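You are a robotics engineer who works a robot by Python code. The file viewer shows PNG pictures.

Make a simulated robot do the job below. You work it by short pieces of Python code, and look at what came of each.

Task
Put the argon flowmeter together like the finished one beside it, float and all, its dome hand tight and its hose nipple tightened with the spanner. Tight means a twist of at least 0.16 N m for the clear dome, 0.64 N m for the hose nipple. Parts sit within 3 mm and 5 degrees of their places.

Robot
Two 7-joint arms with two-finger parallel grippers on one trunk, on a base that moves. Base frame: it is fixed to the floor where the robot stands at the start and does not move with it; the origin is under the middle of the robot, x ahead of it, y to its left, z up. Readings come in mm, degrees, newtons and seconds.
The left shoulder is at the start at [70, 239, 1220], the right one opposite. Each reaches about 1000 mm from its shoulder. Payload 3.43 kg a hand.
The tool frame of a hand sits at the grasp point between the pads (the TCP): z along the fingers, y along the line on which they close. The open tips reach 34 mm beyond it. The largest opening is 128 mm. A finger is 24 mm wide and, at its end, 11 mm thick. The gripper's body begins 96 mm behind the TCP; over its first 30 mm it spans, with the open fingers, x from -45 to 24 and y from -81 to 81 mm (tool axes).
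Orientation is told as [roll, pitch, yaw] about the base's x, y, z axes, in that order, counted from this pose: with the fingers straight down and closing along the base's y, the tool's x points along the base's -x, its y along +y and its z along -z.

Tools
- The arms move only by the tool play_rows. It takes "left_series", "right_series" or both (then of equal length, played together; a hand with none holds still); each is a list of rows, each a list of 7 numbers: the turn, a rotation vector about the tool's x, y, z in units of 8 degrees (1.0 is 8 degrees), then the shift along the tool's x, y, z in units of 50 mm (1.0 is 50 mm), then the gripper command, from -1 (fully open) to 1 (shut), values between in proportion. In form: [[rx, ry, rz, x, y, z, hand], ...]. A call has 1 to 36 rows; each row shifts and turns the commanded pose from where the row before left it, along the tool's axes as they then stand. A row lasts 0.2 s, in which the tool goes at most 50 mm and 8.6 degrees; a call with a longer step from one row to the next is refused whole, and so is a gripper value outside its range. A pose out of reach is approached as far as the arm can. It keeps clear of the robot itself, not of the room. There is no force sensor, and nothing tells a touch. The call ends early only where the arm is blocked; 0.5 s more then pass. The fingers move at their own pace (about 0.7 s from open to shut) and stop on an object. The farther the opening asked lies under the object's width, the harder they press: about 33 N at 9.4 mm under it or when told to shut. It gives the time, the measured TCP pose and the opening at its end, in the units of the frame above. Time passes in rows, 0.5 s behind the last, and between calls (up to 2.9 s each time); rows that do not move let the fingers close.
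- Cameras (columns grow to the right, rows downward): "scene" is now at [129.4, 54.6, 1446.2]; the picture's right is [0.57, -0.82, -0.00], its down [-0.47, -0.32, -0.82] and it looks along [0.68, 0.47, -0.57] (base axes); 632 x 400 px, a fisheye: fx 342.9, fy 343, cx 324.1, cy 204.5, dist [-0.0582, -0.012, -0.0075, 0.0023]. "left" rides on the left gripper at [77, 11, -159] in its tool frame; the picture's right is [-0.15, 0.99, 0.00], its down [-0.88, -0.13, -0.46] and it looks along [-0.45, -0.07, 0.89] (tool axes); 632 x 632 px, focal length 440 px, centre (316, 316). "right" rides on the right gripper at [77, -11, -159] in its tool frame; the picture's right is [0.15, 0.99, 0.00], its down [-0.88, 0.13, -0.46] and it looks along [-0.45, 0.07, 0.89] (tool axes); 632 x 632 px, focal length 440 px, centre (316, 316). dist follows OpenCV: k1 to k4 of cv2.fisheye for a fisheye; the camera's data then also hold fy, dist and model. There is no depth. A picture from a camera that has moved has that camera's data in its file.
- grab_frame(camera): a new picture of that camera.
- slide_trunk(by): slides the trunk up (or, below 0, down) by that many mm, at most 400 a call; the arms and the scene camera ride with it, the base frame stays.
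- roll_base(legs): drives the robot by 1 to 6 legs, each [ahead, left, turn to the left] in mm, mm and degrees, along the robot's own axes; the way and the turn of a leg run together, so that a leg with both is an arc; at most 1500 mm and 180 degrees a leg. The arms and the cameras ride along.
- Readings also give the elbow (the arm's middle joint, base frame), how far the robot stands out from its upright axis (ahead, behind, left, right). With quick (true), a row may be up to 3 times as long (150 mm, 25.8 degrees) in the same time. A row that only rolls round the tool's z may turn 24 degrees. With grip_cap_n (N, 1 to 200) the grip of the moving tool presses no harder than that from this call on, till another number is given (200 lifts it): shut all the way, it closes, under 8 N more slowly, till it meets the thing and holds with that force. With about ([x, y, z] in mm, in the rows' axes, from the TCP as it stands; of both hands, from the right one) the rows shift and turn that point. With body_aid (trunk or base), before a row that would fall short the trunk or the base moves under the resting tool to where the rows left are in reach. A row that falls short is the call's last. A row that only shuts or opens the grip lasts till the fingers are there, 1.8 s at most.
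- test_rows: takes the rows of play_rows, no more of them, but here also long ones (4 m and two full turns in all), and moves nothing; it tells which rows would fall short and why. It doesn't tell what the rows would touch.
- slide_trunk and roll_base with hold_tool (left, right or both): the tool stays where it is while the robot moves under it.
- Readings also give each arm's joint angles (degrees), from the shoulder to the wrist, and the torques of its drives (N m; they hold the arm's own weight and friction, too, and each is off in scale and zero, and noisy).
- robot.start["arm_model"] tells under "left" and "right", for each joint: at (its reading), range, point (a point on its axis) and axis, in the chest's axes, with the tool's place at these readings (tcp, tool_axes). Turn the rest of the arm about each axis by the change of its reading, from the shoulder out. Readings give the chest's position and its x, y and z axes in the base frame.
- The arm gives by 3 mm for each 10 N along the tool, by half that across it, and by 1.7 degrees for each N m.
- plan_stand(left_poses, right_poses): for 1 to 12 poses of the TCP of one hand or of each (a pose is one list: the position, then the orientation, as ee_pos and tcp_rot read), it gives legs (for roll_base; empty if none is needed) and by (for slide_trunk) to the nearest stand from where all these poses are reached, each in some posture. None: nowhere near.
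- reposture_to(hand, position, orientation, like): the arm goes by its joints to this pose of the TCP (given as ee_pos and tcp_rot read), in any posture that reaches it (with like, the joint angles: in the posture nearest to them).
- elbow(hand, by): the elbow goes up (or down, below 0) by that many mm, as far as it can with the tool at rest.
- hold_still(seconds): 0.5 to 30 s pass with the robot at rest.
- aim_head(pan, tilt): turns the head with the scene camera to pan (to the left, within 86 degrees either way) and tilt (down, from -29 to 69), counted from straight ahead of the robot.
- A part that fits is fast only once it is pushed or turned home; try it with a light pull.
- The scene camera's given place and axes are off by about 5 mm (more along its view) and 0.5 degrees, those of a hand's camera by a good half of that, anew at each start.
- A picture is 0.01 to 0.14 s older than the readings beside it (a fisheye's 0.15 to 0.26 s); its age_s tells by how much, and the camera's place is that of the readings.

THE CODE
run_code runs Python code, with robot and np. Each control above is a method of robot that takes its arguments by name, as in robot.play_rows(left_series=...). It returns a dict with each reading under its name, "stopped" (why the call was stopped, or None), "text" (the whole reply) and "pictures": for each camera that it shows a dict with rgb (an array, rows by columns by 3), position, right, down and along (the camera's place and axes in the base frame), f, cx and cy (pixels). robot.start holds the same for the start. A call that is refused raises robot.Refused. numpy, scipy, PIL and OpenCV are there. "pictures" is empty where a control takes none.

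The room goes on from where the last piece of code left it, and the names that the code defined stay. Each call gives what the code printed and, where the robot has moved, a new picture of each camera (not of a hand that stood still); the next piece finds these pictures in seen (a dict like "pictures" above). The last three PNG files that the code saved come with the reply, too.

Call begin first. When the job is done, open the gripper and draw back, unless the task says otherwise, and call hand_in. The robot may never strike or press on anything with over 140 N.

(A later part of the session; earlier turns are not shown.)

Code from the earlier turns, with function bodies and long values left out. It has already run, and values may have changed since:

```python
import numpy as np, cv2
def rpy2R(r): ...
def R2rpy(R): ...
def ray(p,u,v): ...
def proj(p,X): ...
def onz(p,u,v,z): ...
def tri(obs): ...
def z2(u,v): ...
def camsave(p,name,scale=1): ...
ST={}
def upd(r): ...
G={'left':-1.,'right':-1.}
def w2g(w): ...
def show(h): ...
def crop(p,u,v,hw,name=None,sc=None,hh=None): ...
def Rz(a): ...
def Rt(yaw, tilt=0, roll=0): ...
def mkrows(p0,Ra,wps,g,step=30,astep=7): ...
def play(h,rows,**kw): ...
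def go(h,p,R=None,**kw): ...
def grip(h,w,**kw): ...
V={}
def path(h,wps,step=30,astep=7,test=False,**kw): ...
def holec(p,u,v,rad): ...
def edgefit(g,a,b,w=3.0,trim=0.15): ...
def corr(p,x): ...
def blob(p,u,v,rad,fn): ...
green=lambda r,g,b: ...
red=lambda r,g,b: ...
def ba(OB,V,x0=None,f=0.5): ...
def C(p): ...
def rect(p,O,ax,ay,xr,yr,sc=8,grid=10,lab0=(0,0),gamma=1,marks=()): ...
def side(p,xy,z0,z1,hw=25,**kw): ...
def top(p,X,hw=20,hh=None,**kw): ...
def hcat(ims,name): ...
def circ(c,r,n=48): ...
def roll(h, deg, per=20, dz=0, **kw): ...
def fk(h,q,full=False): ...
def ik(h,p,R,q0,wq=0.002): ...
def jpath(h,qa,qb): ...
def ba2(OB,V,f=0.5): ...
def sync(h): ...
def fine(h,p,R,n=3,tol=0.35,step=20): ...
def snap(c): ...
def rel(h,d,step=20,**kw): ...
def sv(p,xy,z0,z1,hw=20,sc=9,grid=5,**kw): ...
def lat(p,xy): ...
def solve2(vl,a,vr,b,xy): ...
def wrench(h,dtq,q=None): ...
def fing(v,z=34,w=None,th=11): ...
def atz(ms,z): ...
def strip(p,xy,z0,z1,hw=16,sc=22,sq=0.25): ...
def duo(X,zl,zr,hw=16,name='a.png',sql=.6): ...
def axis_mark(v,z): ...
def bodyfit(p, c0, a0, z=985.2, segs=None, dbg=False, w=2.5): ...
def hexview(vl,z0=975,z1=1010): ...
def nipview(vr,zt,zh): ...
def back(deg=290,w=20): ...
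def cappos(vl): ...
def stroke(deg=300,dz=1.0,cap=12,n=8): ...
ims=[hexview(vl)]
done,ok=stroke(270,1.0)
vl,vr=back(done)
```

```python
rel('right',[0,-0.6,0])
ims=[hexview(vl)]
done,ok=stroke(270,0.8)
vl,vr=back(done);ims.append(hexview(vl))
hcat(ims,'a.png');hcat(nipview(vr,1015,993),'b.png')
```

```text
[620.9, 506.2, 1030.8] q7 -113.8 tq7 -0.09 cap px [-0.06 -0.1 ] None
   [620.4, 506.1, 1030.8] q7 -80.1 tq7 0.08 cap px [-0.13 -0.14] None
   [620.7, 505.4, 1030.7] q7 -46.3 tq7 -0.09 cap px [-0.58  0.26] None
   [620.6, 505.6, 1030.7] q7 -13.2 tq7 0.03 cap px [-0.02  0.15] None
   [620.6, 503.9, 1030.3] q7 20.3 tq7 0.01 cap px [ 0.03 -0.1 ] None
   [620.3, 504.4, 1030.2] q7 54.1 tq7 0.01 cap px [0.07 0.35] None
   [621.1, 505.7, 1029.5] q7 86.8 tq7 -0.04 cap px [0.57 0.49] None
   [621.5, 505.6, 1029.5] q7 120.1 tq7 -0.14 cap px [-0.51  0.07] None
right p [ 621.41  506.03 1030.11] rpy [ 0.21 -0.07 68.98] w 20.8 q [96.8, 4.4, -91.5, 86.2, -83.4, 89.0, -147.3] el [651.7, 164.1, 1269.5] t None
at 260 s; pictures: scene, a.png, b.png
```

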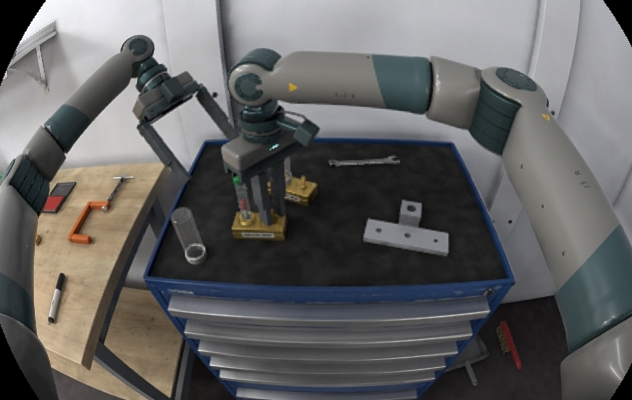

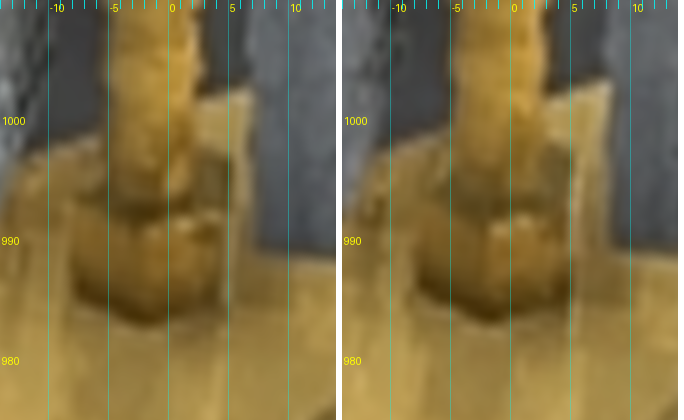

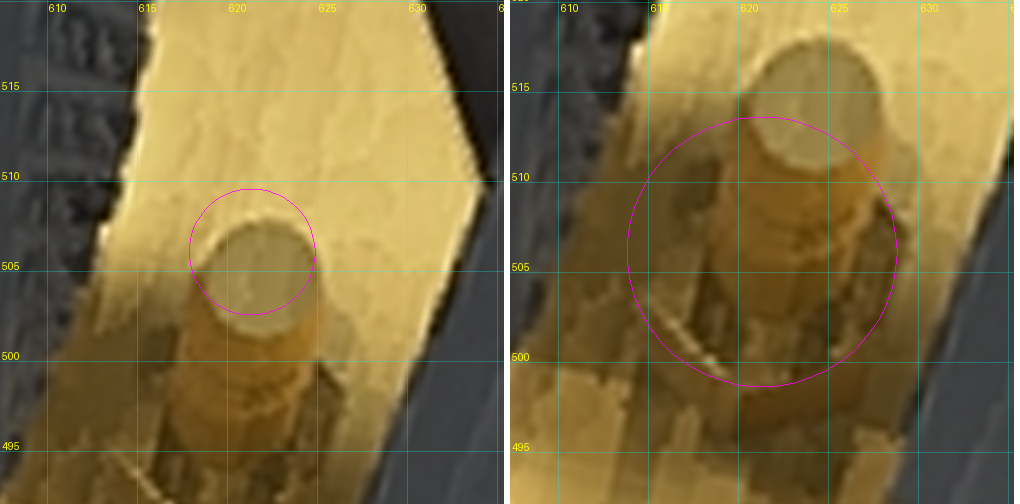

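```python
rel('right',[0,0,50],step=12)
snap('right');go('right',[635,470,1150],Rt(60),step=20);snap('right');go('right',[640,470,1150],Rt(19),step=20)
vr=snap('right');vl=snap('left');show('right');V['r11']=vr;V['l6']=vl
print(bodyfit(vr,[613.4,532.5],19,segs=[('F',-44,44),('B',-44,15),('L',-19,5),('R',-19,19)]))
hcat([sv(V['l5'],[513,618],945,1085,25,sc=7),sv(vl,[513,618],945,1085,25,sc=7),sv(vl,[622,506],975,1030,14,sc=14),sv(V['r3'],[738,490],975,1030,14,sc=14)],'a.png')
hcat([top(V[k],[513,618,969],30,sc=8,grid=5) for k in ['l1','l3','l4']],'b.png')
for p,R in [([513,618,1045],Rt(5)),([513,618,1200],Rt(5)),([606,555,1200],Rt(5))]:
    q,e=ik('right',np.array(p,float),R,ST['right']['q']);print(p,np.round(q),round(e,1),fk('right',q,True)[2][3])
```

```text
right p [ 639.72  470.7  1150.47] rpy [-0.33  0.12 18.92] w 20.8 q [108.0, 8.0, -89.7, 84.3, -72.7, 94.7, -101.9] el [642.5, 136.4, 1352.2] t None
{'c': array([613.38, 531.58]), 'a': np.float64(18.05), 'grow': np.float64(0.2), 'hole': array([621.75, 505.91]), 'soc': array([606.25, 553.45]), 'mad': np.float64(0.11)}
[513, 618, 1045] [101. -15. -95.  73. -77.  86. -78.] 0.0 [ 579.09  286.67 1296.84]
[513, 618, 1200] [114. -16. -88.  63. -67.  97. -84.] 0.0 [ 545.77  285.2  1385.35]
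[606, 555, 1200] [112.  -6. -89.  66. -69.  98. -92.] 0.0 [ 595.69  221.61 1379.98]
at 264 s; pictures: scene, right, a.png, b.png
```

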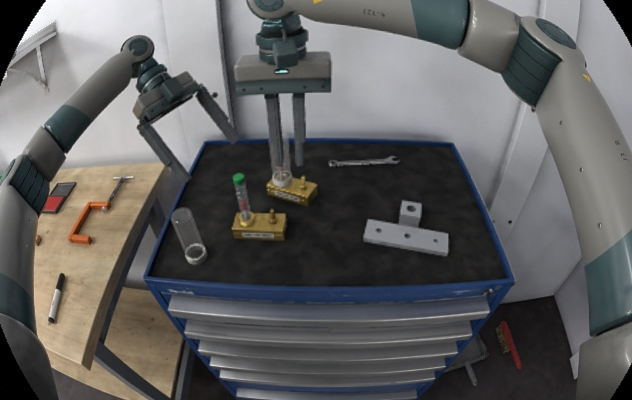

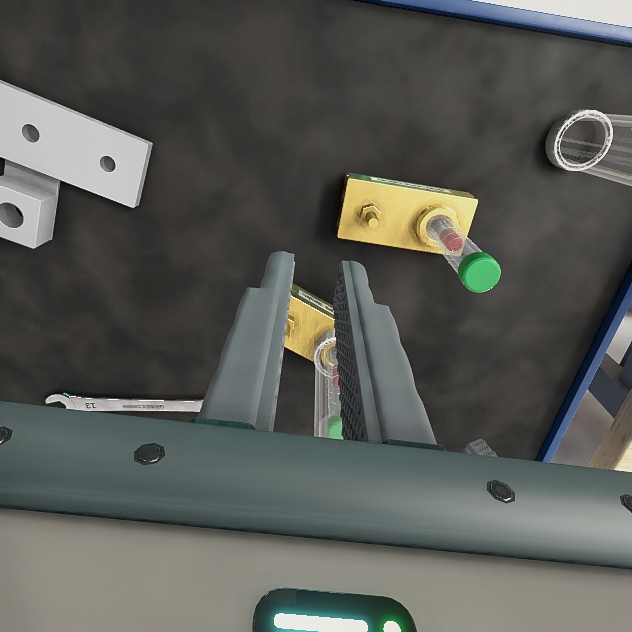

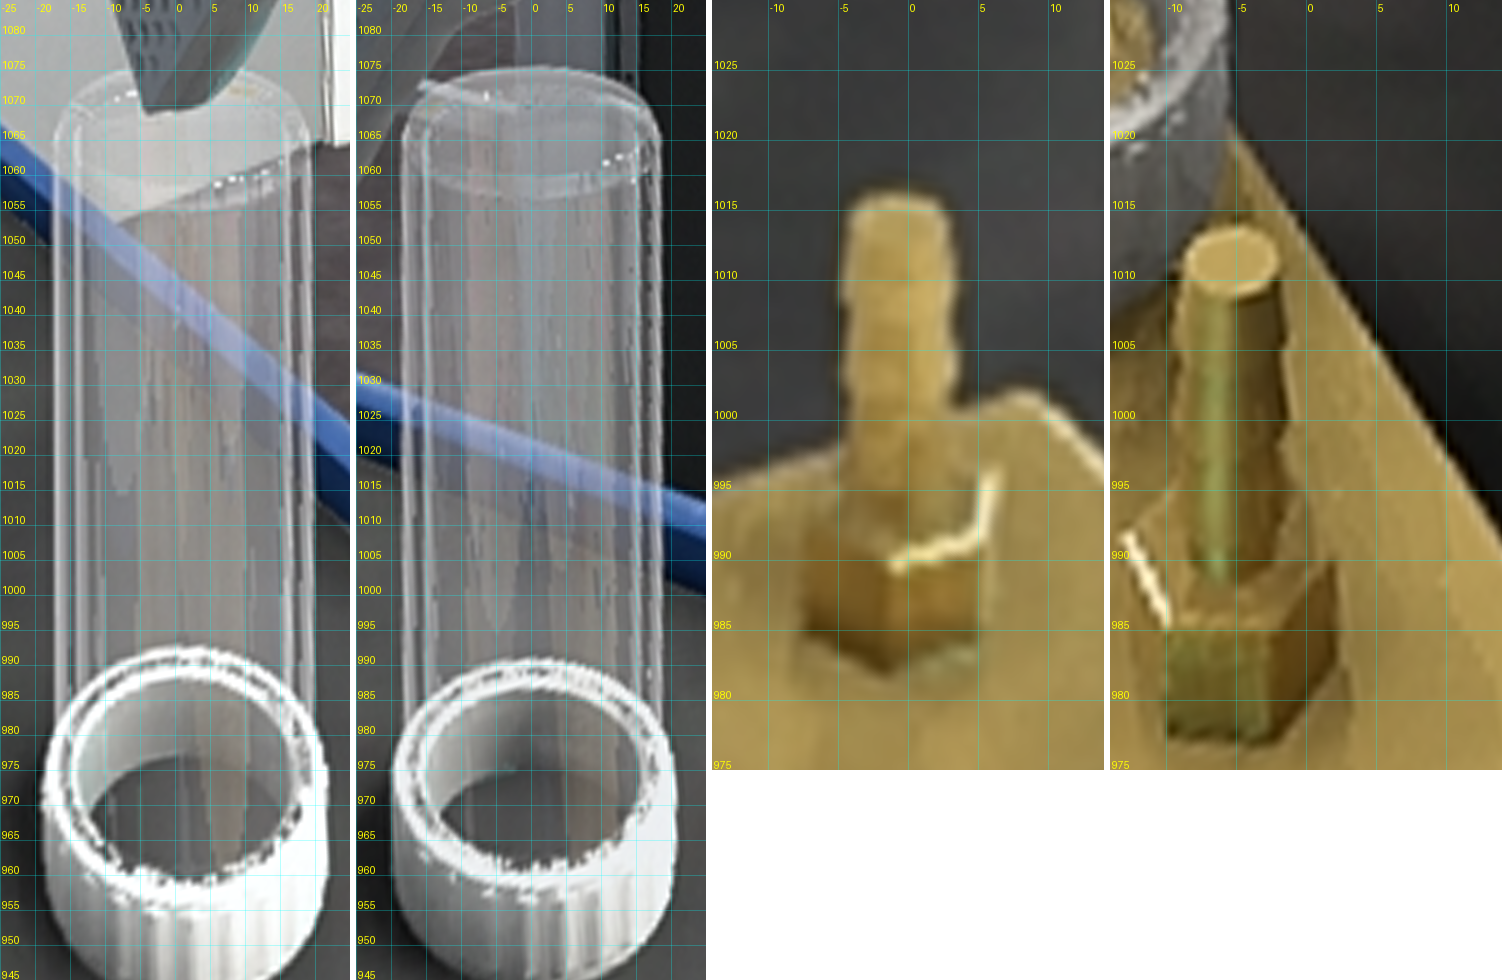

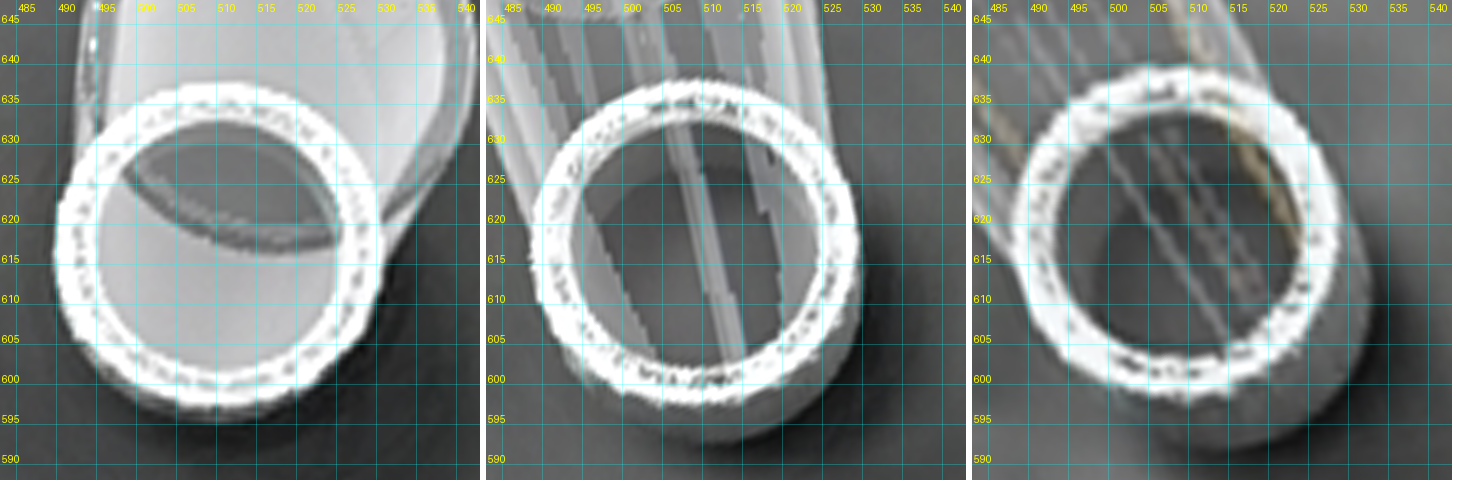

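```python
snap('left');go('left',[675,735,1140],Rt(-105,42),step=20);show('left')
DOME=np.array([510.3,616.8,1065])
G['right']=w2g(64)
snap('right');path('right',[([600,500,1175],Rt(10)),([DOME[0],DOME[1],1175],Rt(5)),([DOME[0],DOME[1],1110],Rt(5),15)],step=25)
vr=snap('right');show('right')
hcat([top(vr,DOME,35,sc=9,grid=5,marks=[circ(axis_mark(vr,1065),18)]),top(vr,[DOME[0],DOME[1],972],35,sc=9,grid=5,marks=[circ(axis_mark(vr,972),20)])],'a.png')
```

```text
left p [ 675.4  733.4 1140.7] rpy [0.0, -41.9, -105.0] w 127.9 q [101.9, 26.6, -105.9, 31.2, 142.6, -113.2, -112.3] el [398.1, 752.4, 1293.1] t 267.3
right p [ 511.91  617.99 1111.81] rpy [ 0.09 -0.21  4.98] w 63.7 q [107.8, -14.3, -91.6, 72.4, -72.3, 89.3, -78.6] el [570.1, 280.0, 1343.6] t None
at 271 s; pictures: scene, right, left, a.png
```

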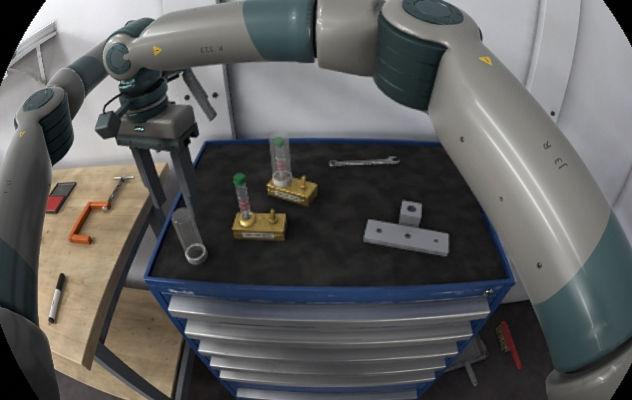

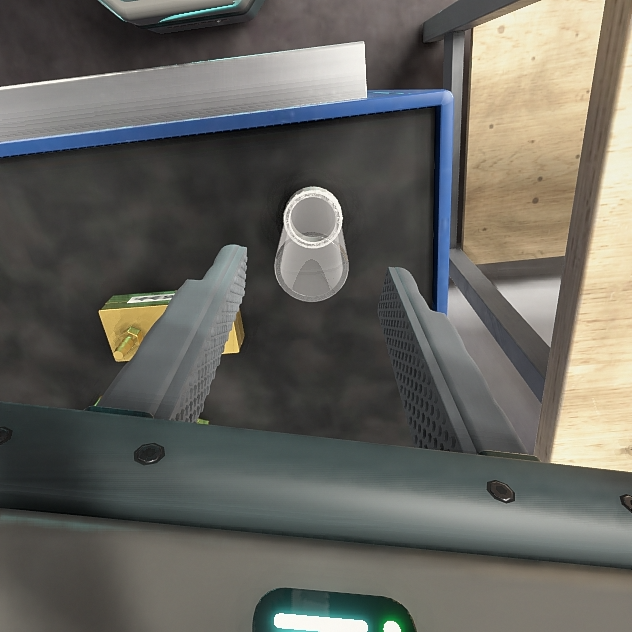

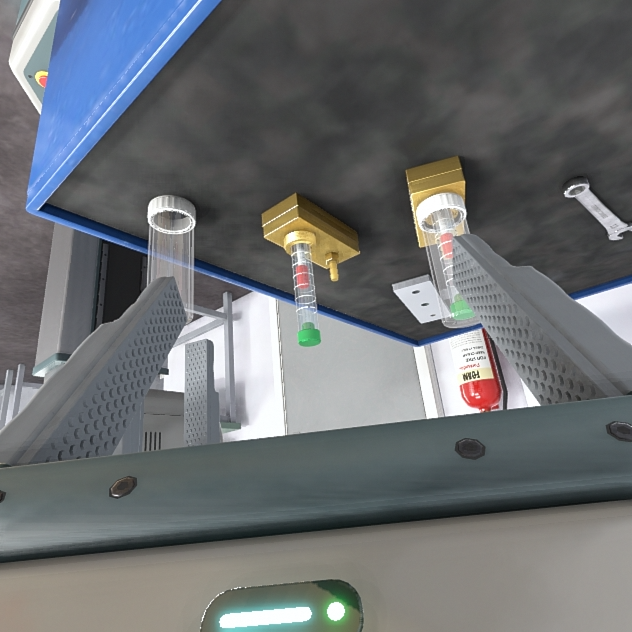

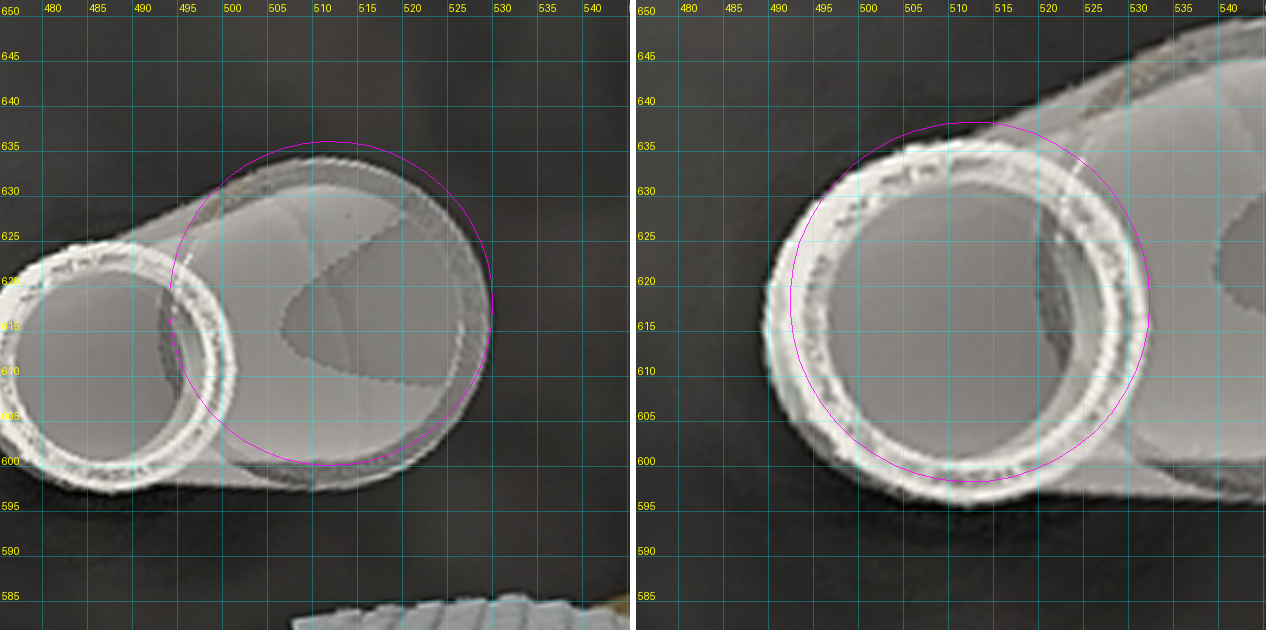

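```python
go('right',[511.4,615.9,1050],Rt(5),step=12)
vr=snap('right');show('right')
hcat([top(vr,DOME,28,sc=11,grid=5,marks=[circ(axis_mark(vr,1065),18)]),top(vr,[DOME[0],DOME[1],972],28,sc=11,grid=5,marks=[circ(axis_mark(vr,972),20)])],'a.png')
```

```text
right p [ 509.42  616.73 1048.59] rpy [-0.13  0.3   5.  ] w 63.7 q [103.2, -14.2, -96.0, 74.9, -75.1, 84.6, -77.2] el [580.3, 284.4, 1312.3] t None
at 272 s; pictures: scene, right, a.png
```

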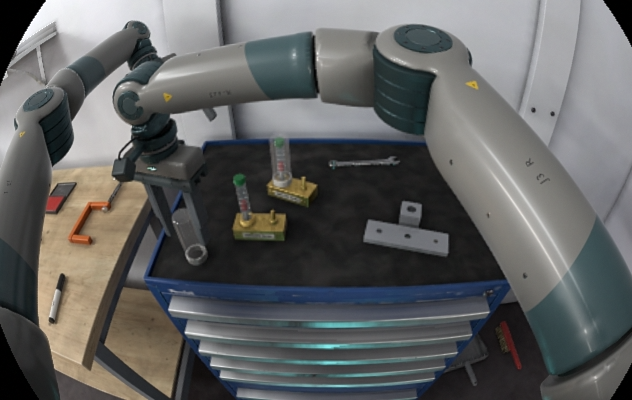

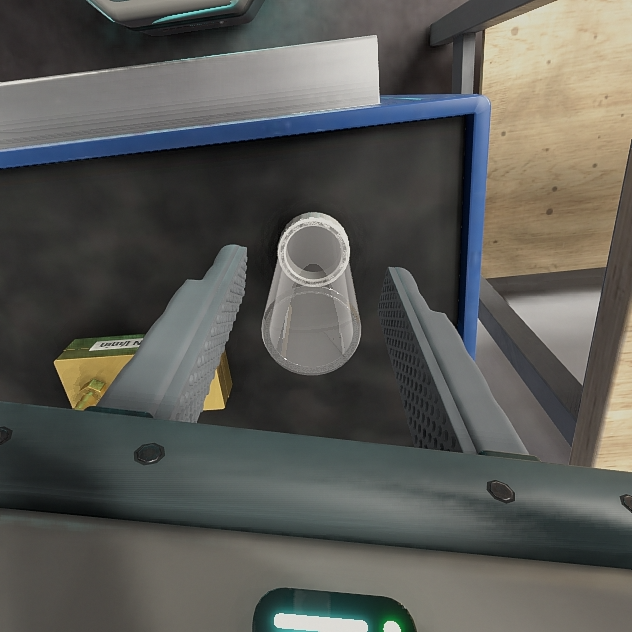

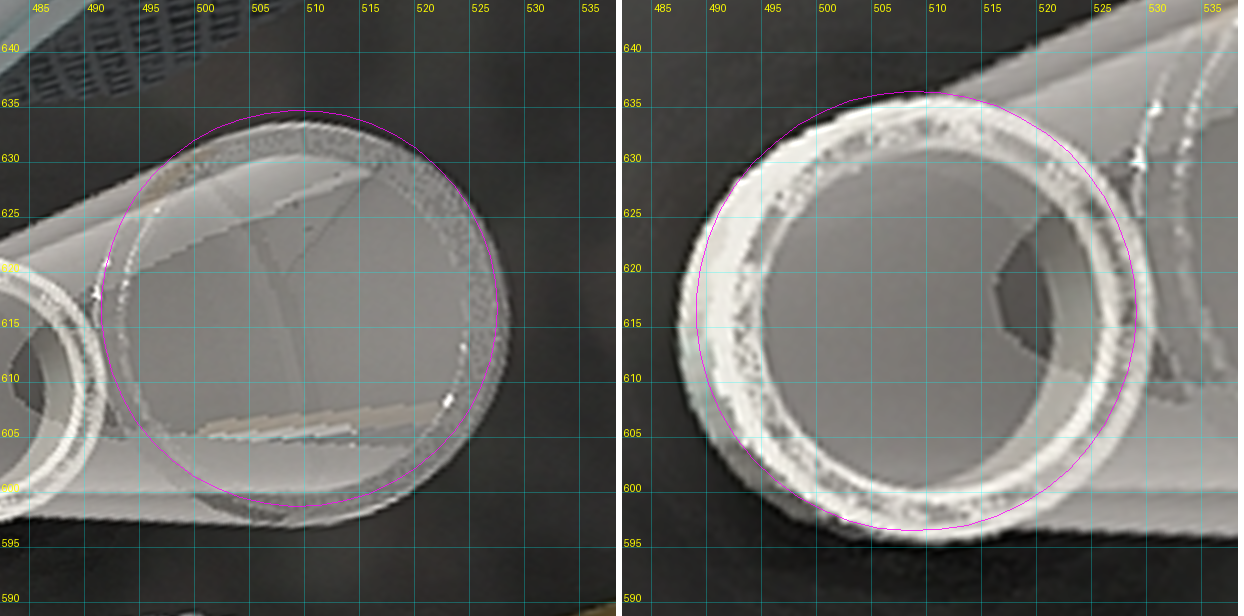

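```python
go('right',[510.4,615.6,1050],Rt(5,-0.05))
vr=snap('right');show('right')
a=top(vr,DOME,24,sc=10,grid=5,marks=[circ(axis_mark(vr,1065),18)])
r=grip('right',0,grip_cap_n=14); print(r['right_grip_width'])
robot.hold_still(seconds=0.5)
rel('right',[0,0,10],step=4);rel('right',[0,0,30],step=15)
vr=snap('right');show('right');dz=vr['tp'][2]-1050
hcat([a,top(vr,axis_mark(vr,1065+dz),24,sc=10,grid=5,marks=[circ(axis_mark(vr,1065+dz),18)]),top(vr,axis_mark(vr,972+dz),24,sc=10,grid=5,marks=[circ(axis_mark(vr,972+dz),20)])],'a.png')
```

```text
right p [ 510.54  614.87 1050.48] rpy [ 0.47 -0.04  4.95] w 63.7 q [103.4, -13.7, -95.9, 76.0, -75.4, 84.1, -76.7] el [580.6, 278.9, 1313.3] t None
36.8
right p [ 511.91  615.2  1090.55] rpy [0.1  0.08 4.99] w 36.8 q [106.2, -13.8, -93.3, 73.8, -73.0, 87.4, -78.1] el [578.1, 277.6, 1335.5] t None
at 277 s; pictures: scene, right, a.png
```

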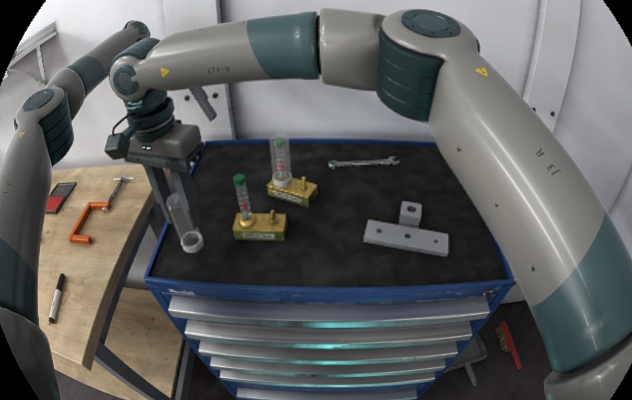

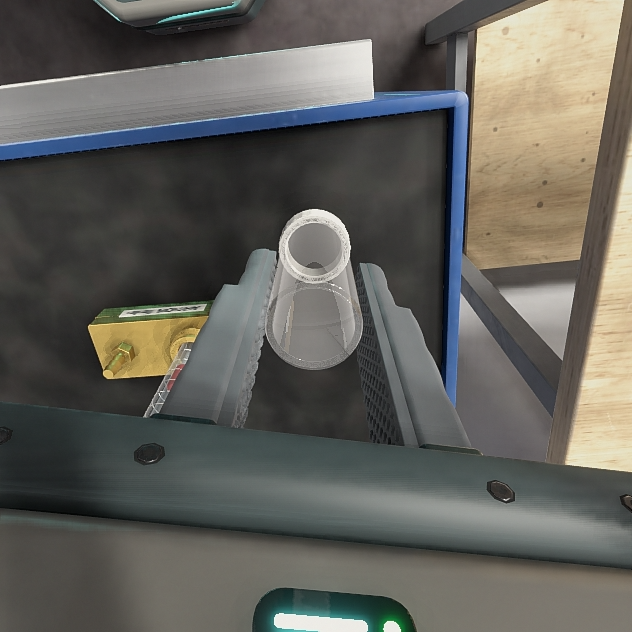

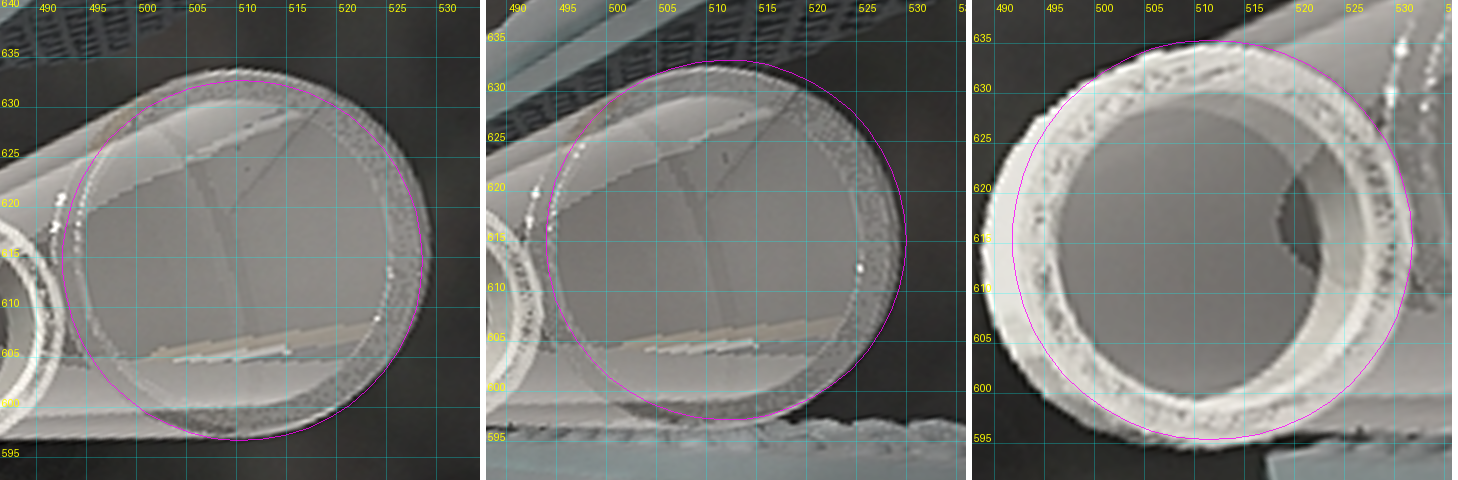

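```python
SOC=np.array([606.2,553.6,997.])
path('right',[([512,615,1205],Rt(5)),([SOC[0],SOC[1],1205],Rt(5)),([SOC[0],SOC[1],1194],Rt(5),6)],step=20)
snap('left');go('left',[595,680,1121],Rt(-85,42),step=20)
vl,vr=duo(SOC,(1060,1150),(940,1150),hw=22,sql=.4);show('left')
```

```text
right p [ 605.5   551.9  1194.07] rpy [0.13 0.07 4.97] w 36.8 q [112.3, -4.1, -89.0, 69.4, -69.0, 96.7, -89.9] el [597.3, 212.0, 1382.8] t None
left p [ 596.28  679.43 1122.92] rpy [ -0.26 -41.97 -84.94] w 127.9 q [107.8, 51.7, -106.0, 83.7, 141.9, -79.4, -78.9] el [239.0, 863.8, 1298.4] t None
at 283 s; pictures: scene, right, left, a.png
```

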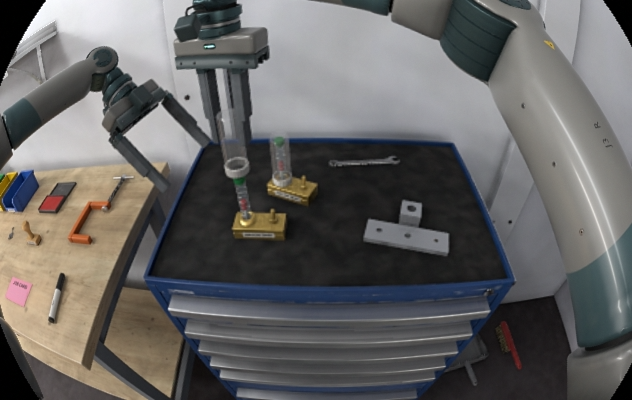

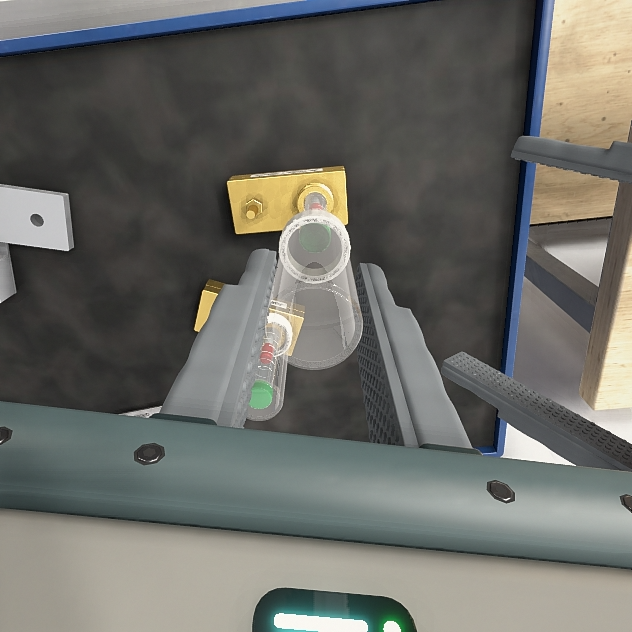

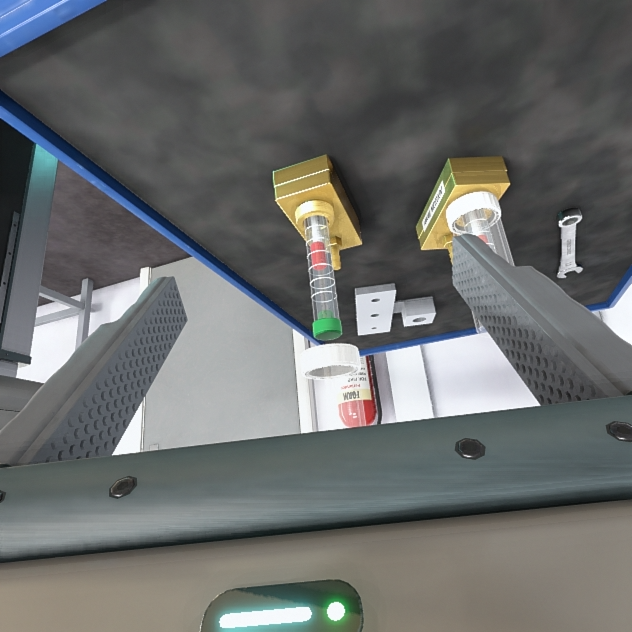

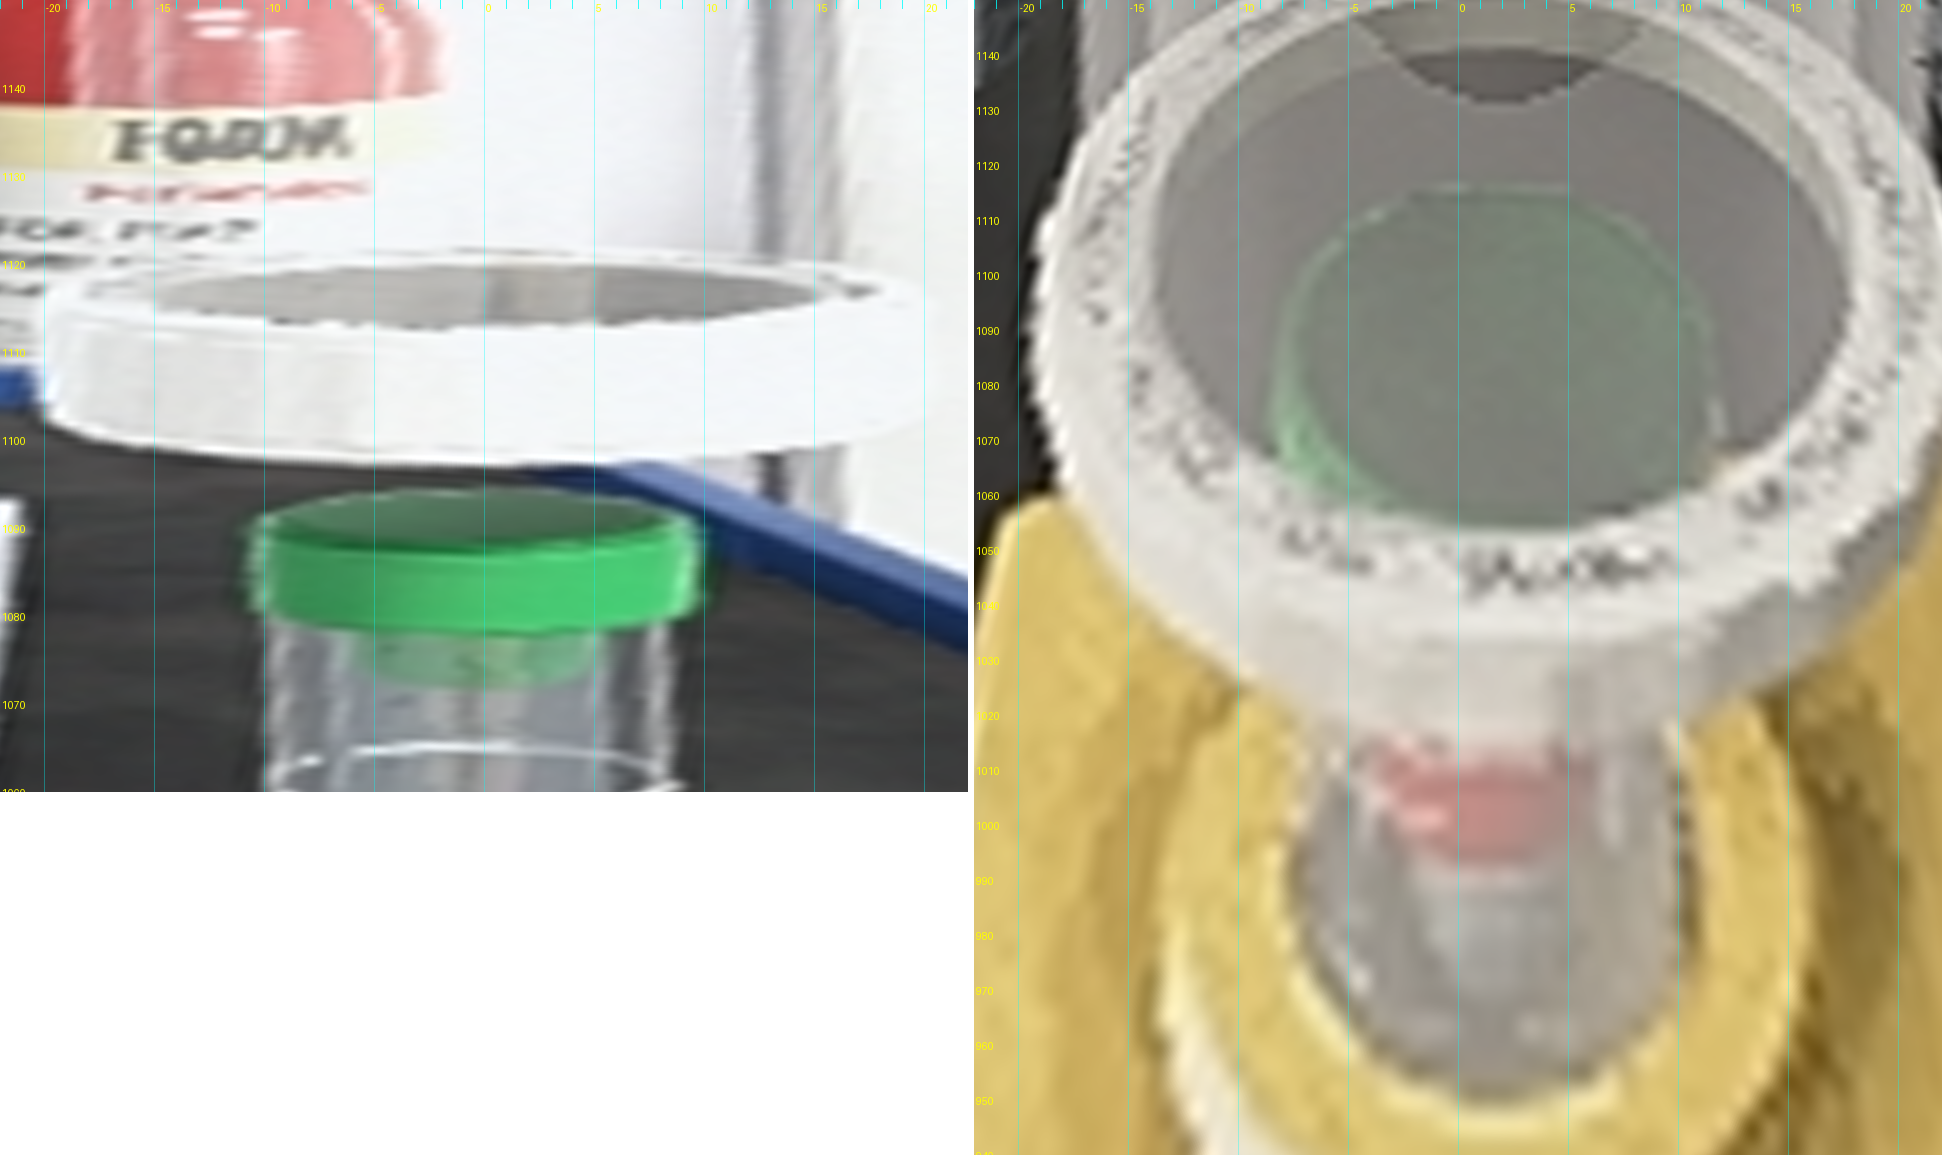

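```python
d=solve2(vl,-0.5,vr,0,SOC)
rel('right',[d[0],d[1],-45],step=8)
vr=snap('right');show('right')
rel('right',[0,0,-52],step=8)
def duo(X,zl,zr,hw=16,name='a.png',sql=.6,sc=22):
    vr=snap('right');vl=snap('left');show('right')
    hcat([strip(vl,X,*zl,hw,sq=sql,sc=sc),strip(vr,X,*zr,hw,sc=sc)],name)
    return vl,vr
vl,vr=duo(SOC,(970,1045),(900,1080),hw=24,sql=.7,sc=16)
print(bodyfit(vr,[613.4,531.6],18,segs=[('F',-44,44),('L',-19,0),('R',-19,19),('B',-44,-20)]),axis_mark(vr,1000))
```

```text
right p [ 605.76  552.14 1148.43] rpy [0.12 0.1  4.98] w 36.8 q [108.8, -3.2, -90.8, 73.3, -71.5, 93.3, -88.0] el [611.2, 207.8, 1357.7] t None
right p [ 605.17  553.17 1097.15] rpy [0.11 0.08 4.96] w 36.8 q [105.1, -2.8, -93.0, 76.4, -74.6, 89.7, -86.2] el [621.2, 210.2, 1329.8] t None
{'c': array([613.2 , 531.77]), 'a': np.float64(18.14), 'grow': np.float64(0.07), 'hole': array([621.61, 506.11]), 'soc': array([606.04, 553.62]), 'mad': np.float64(0.09)} [ 605.02  553.35 1000.  ]
at 286 s; pictures: scene, right, a.png
```

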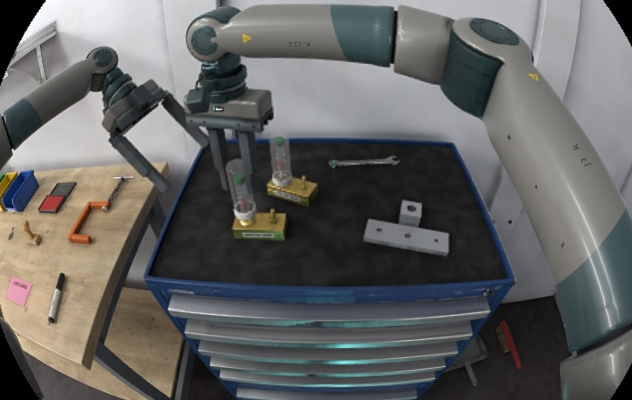

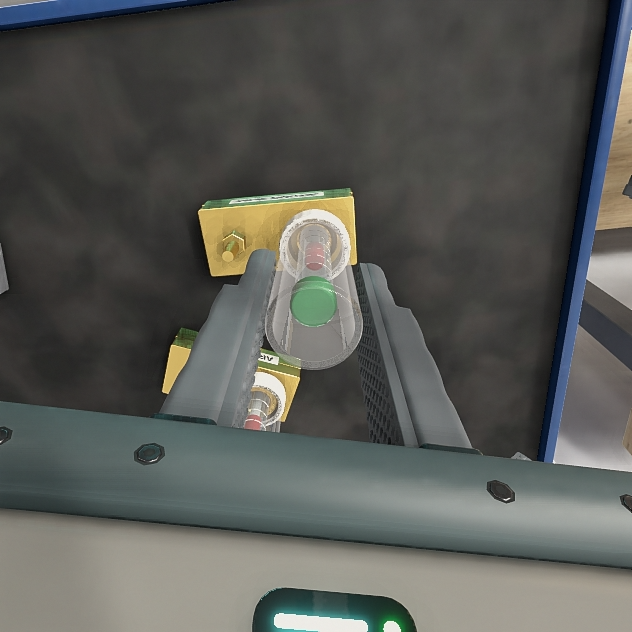

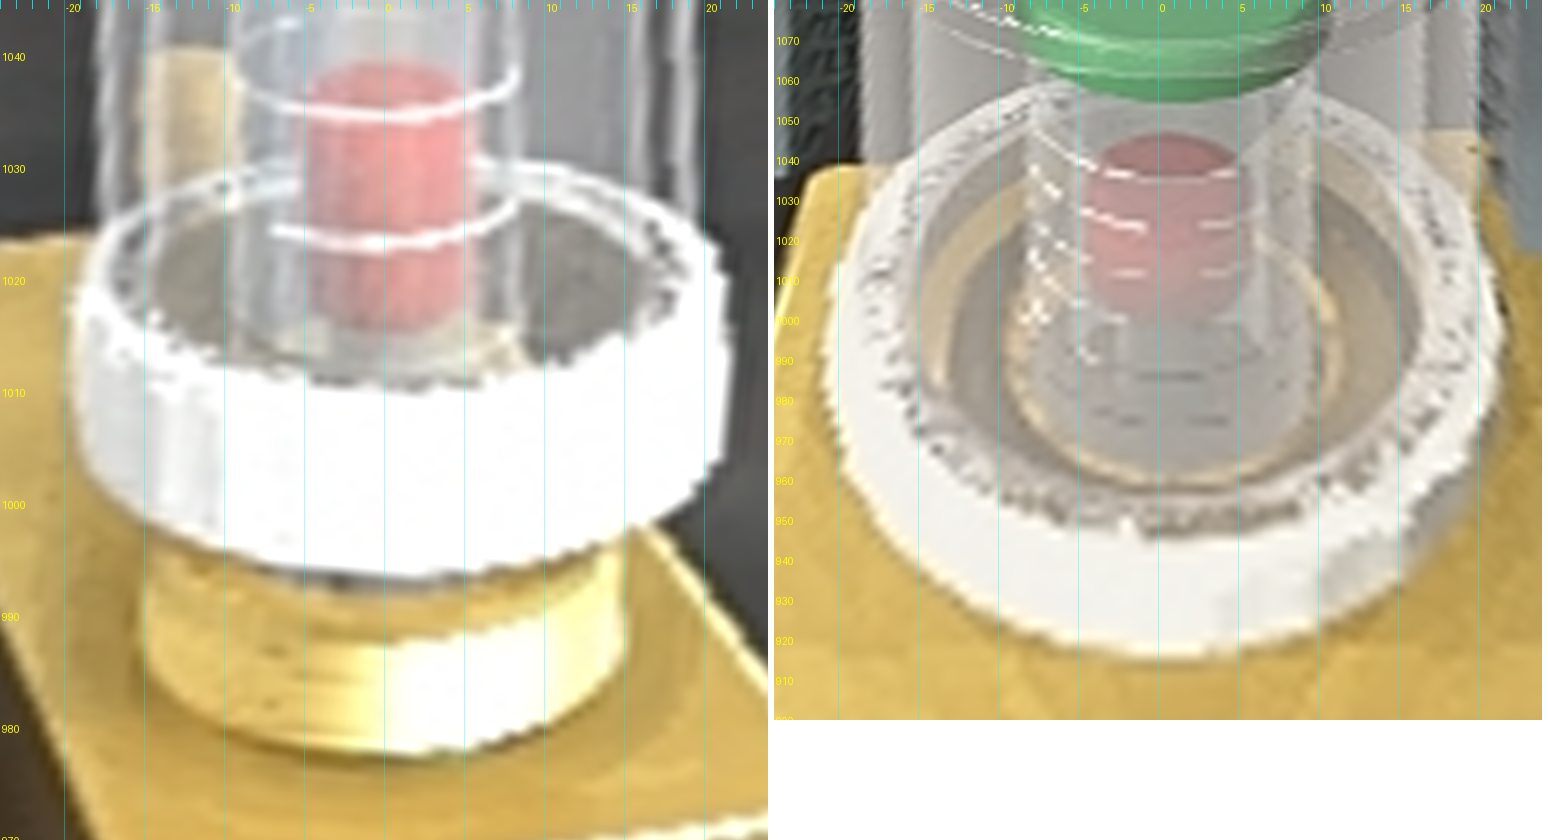

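```python
d=solve2(vl,-1.2,vr,0.5,SOC);print(d)
rel('right',[d[0],d[1],-6],step=2)
vl,vr=duo(SOC,(970,1045),(900,1080),hw=24,sql=.7,sc=16)
```

```text
[ 1.21 -0.23]
right p [ 606.3   552.6  1092.86] rpy [0.11 0.03 4.98] w 36.8 q [104.6, -2.7, -93.3, 76.6, -75.0, 89.3, -86.1] el [622.7, 209.0, 1325.9] t None
at 287 s; pictures: scene, right, a.png
```

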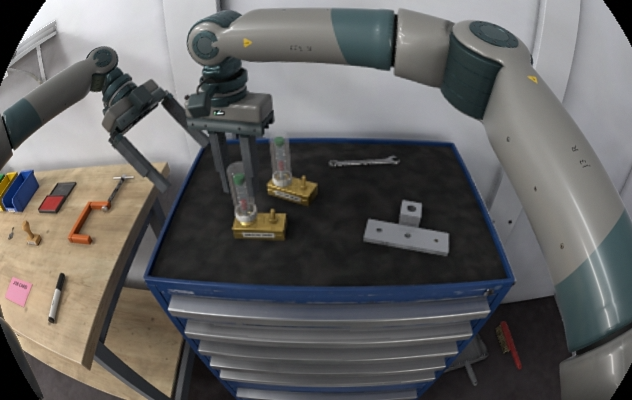

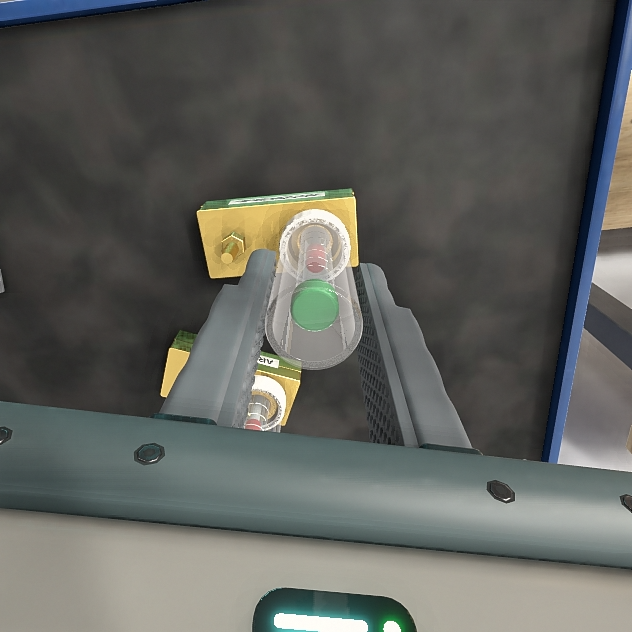

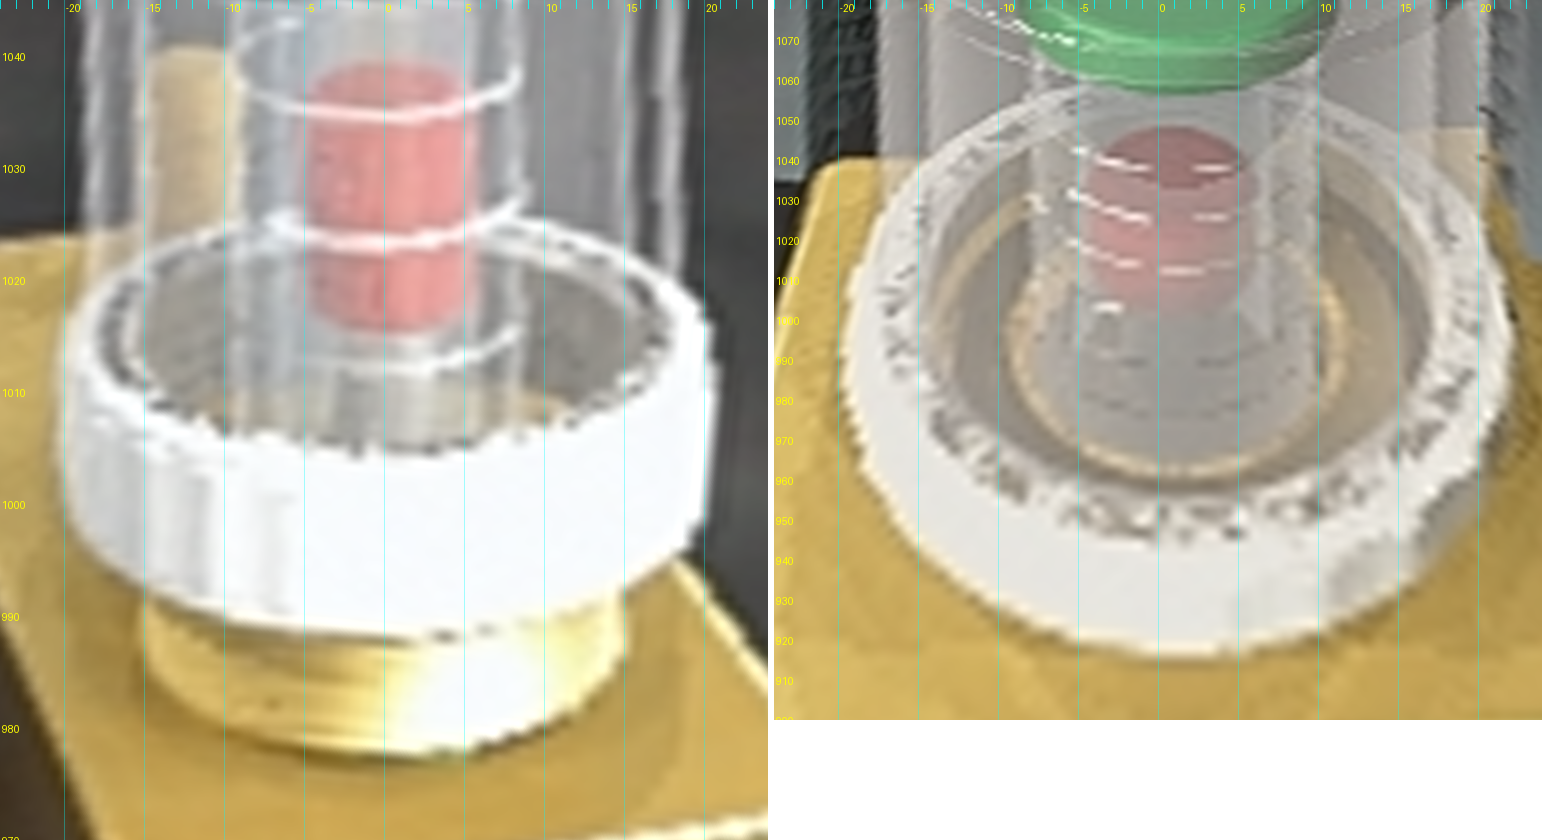

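```python
tq0=np.array(ST['right']['tq'])
for i in range(10):
    r=rel('right',[0,0,-1.8],step=1);vr=snap('right')
    F=wrench('right',np.array(r['right_joint torques'])-tq0)
    print(ST['right']['p'],'F',F)
    if F[2]>2.0: break
vl,vr=duo(SOC,(970,1045),(900,1080),hw=24,sql=.7,sc=16)
```

```text
[ 605.6   551.14 1089.25] F [ 0.47  0.69 -0.98]
[ 606.75  552.39 1088.63] F [-0.05  0.28 -0.54]
[ 606.32  552.84 1086.28] F [-0.17  0.05 -0.59]
[ 606.46  553.1  1083.1 ] F [-0.88  0.11 -2.67]
[ 606.44  553.   1083.1 ] F [-0.61  0.68  0.12]
[ 606.46  552.97 1083.11] F [-1.13  2.54  2.59]
right p [ 607.09  552.76 1082.72] rpy [0.06 0.1  4.99] w 36.8 q [103.9, -2.7, -93.7, 76.7, -75.6, 88.8, -86.1] el [625.4, 213.6, 1321.2] t None
at 291 s; pictures: scene, right, a.png
```

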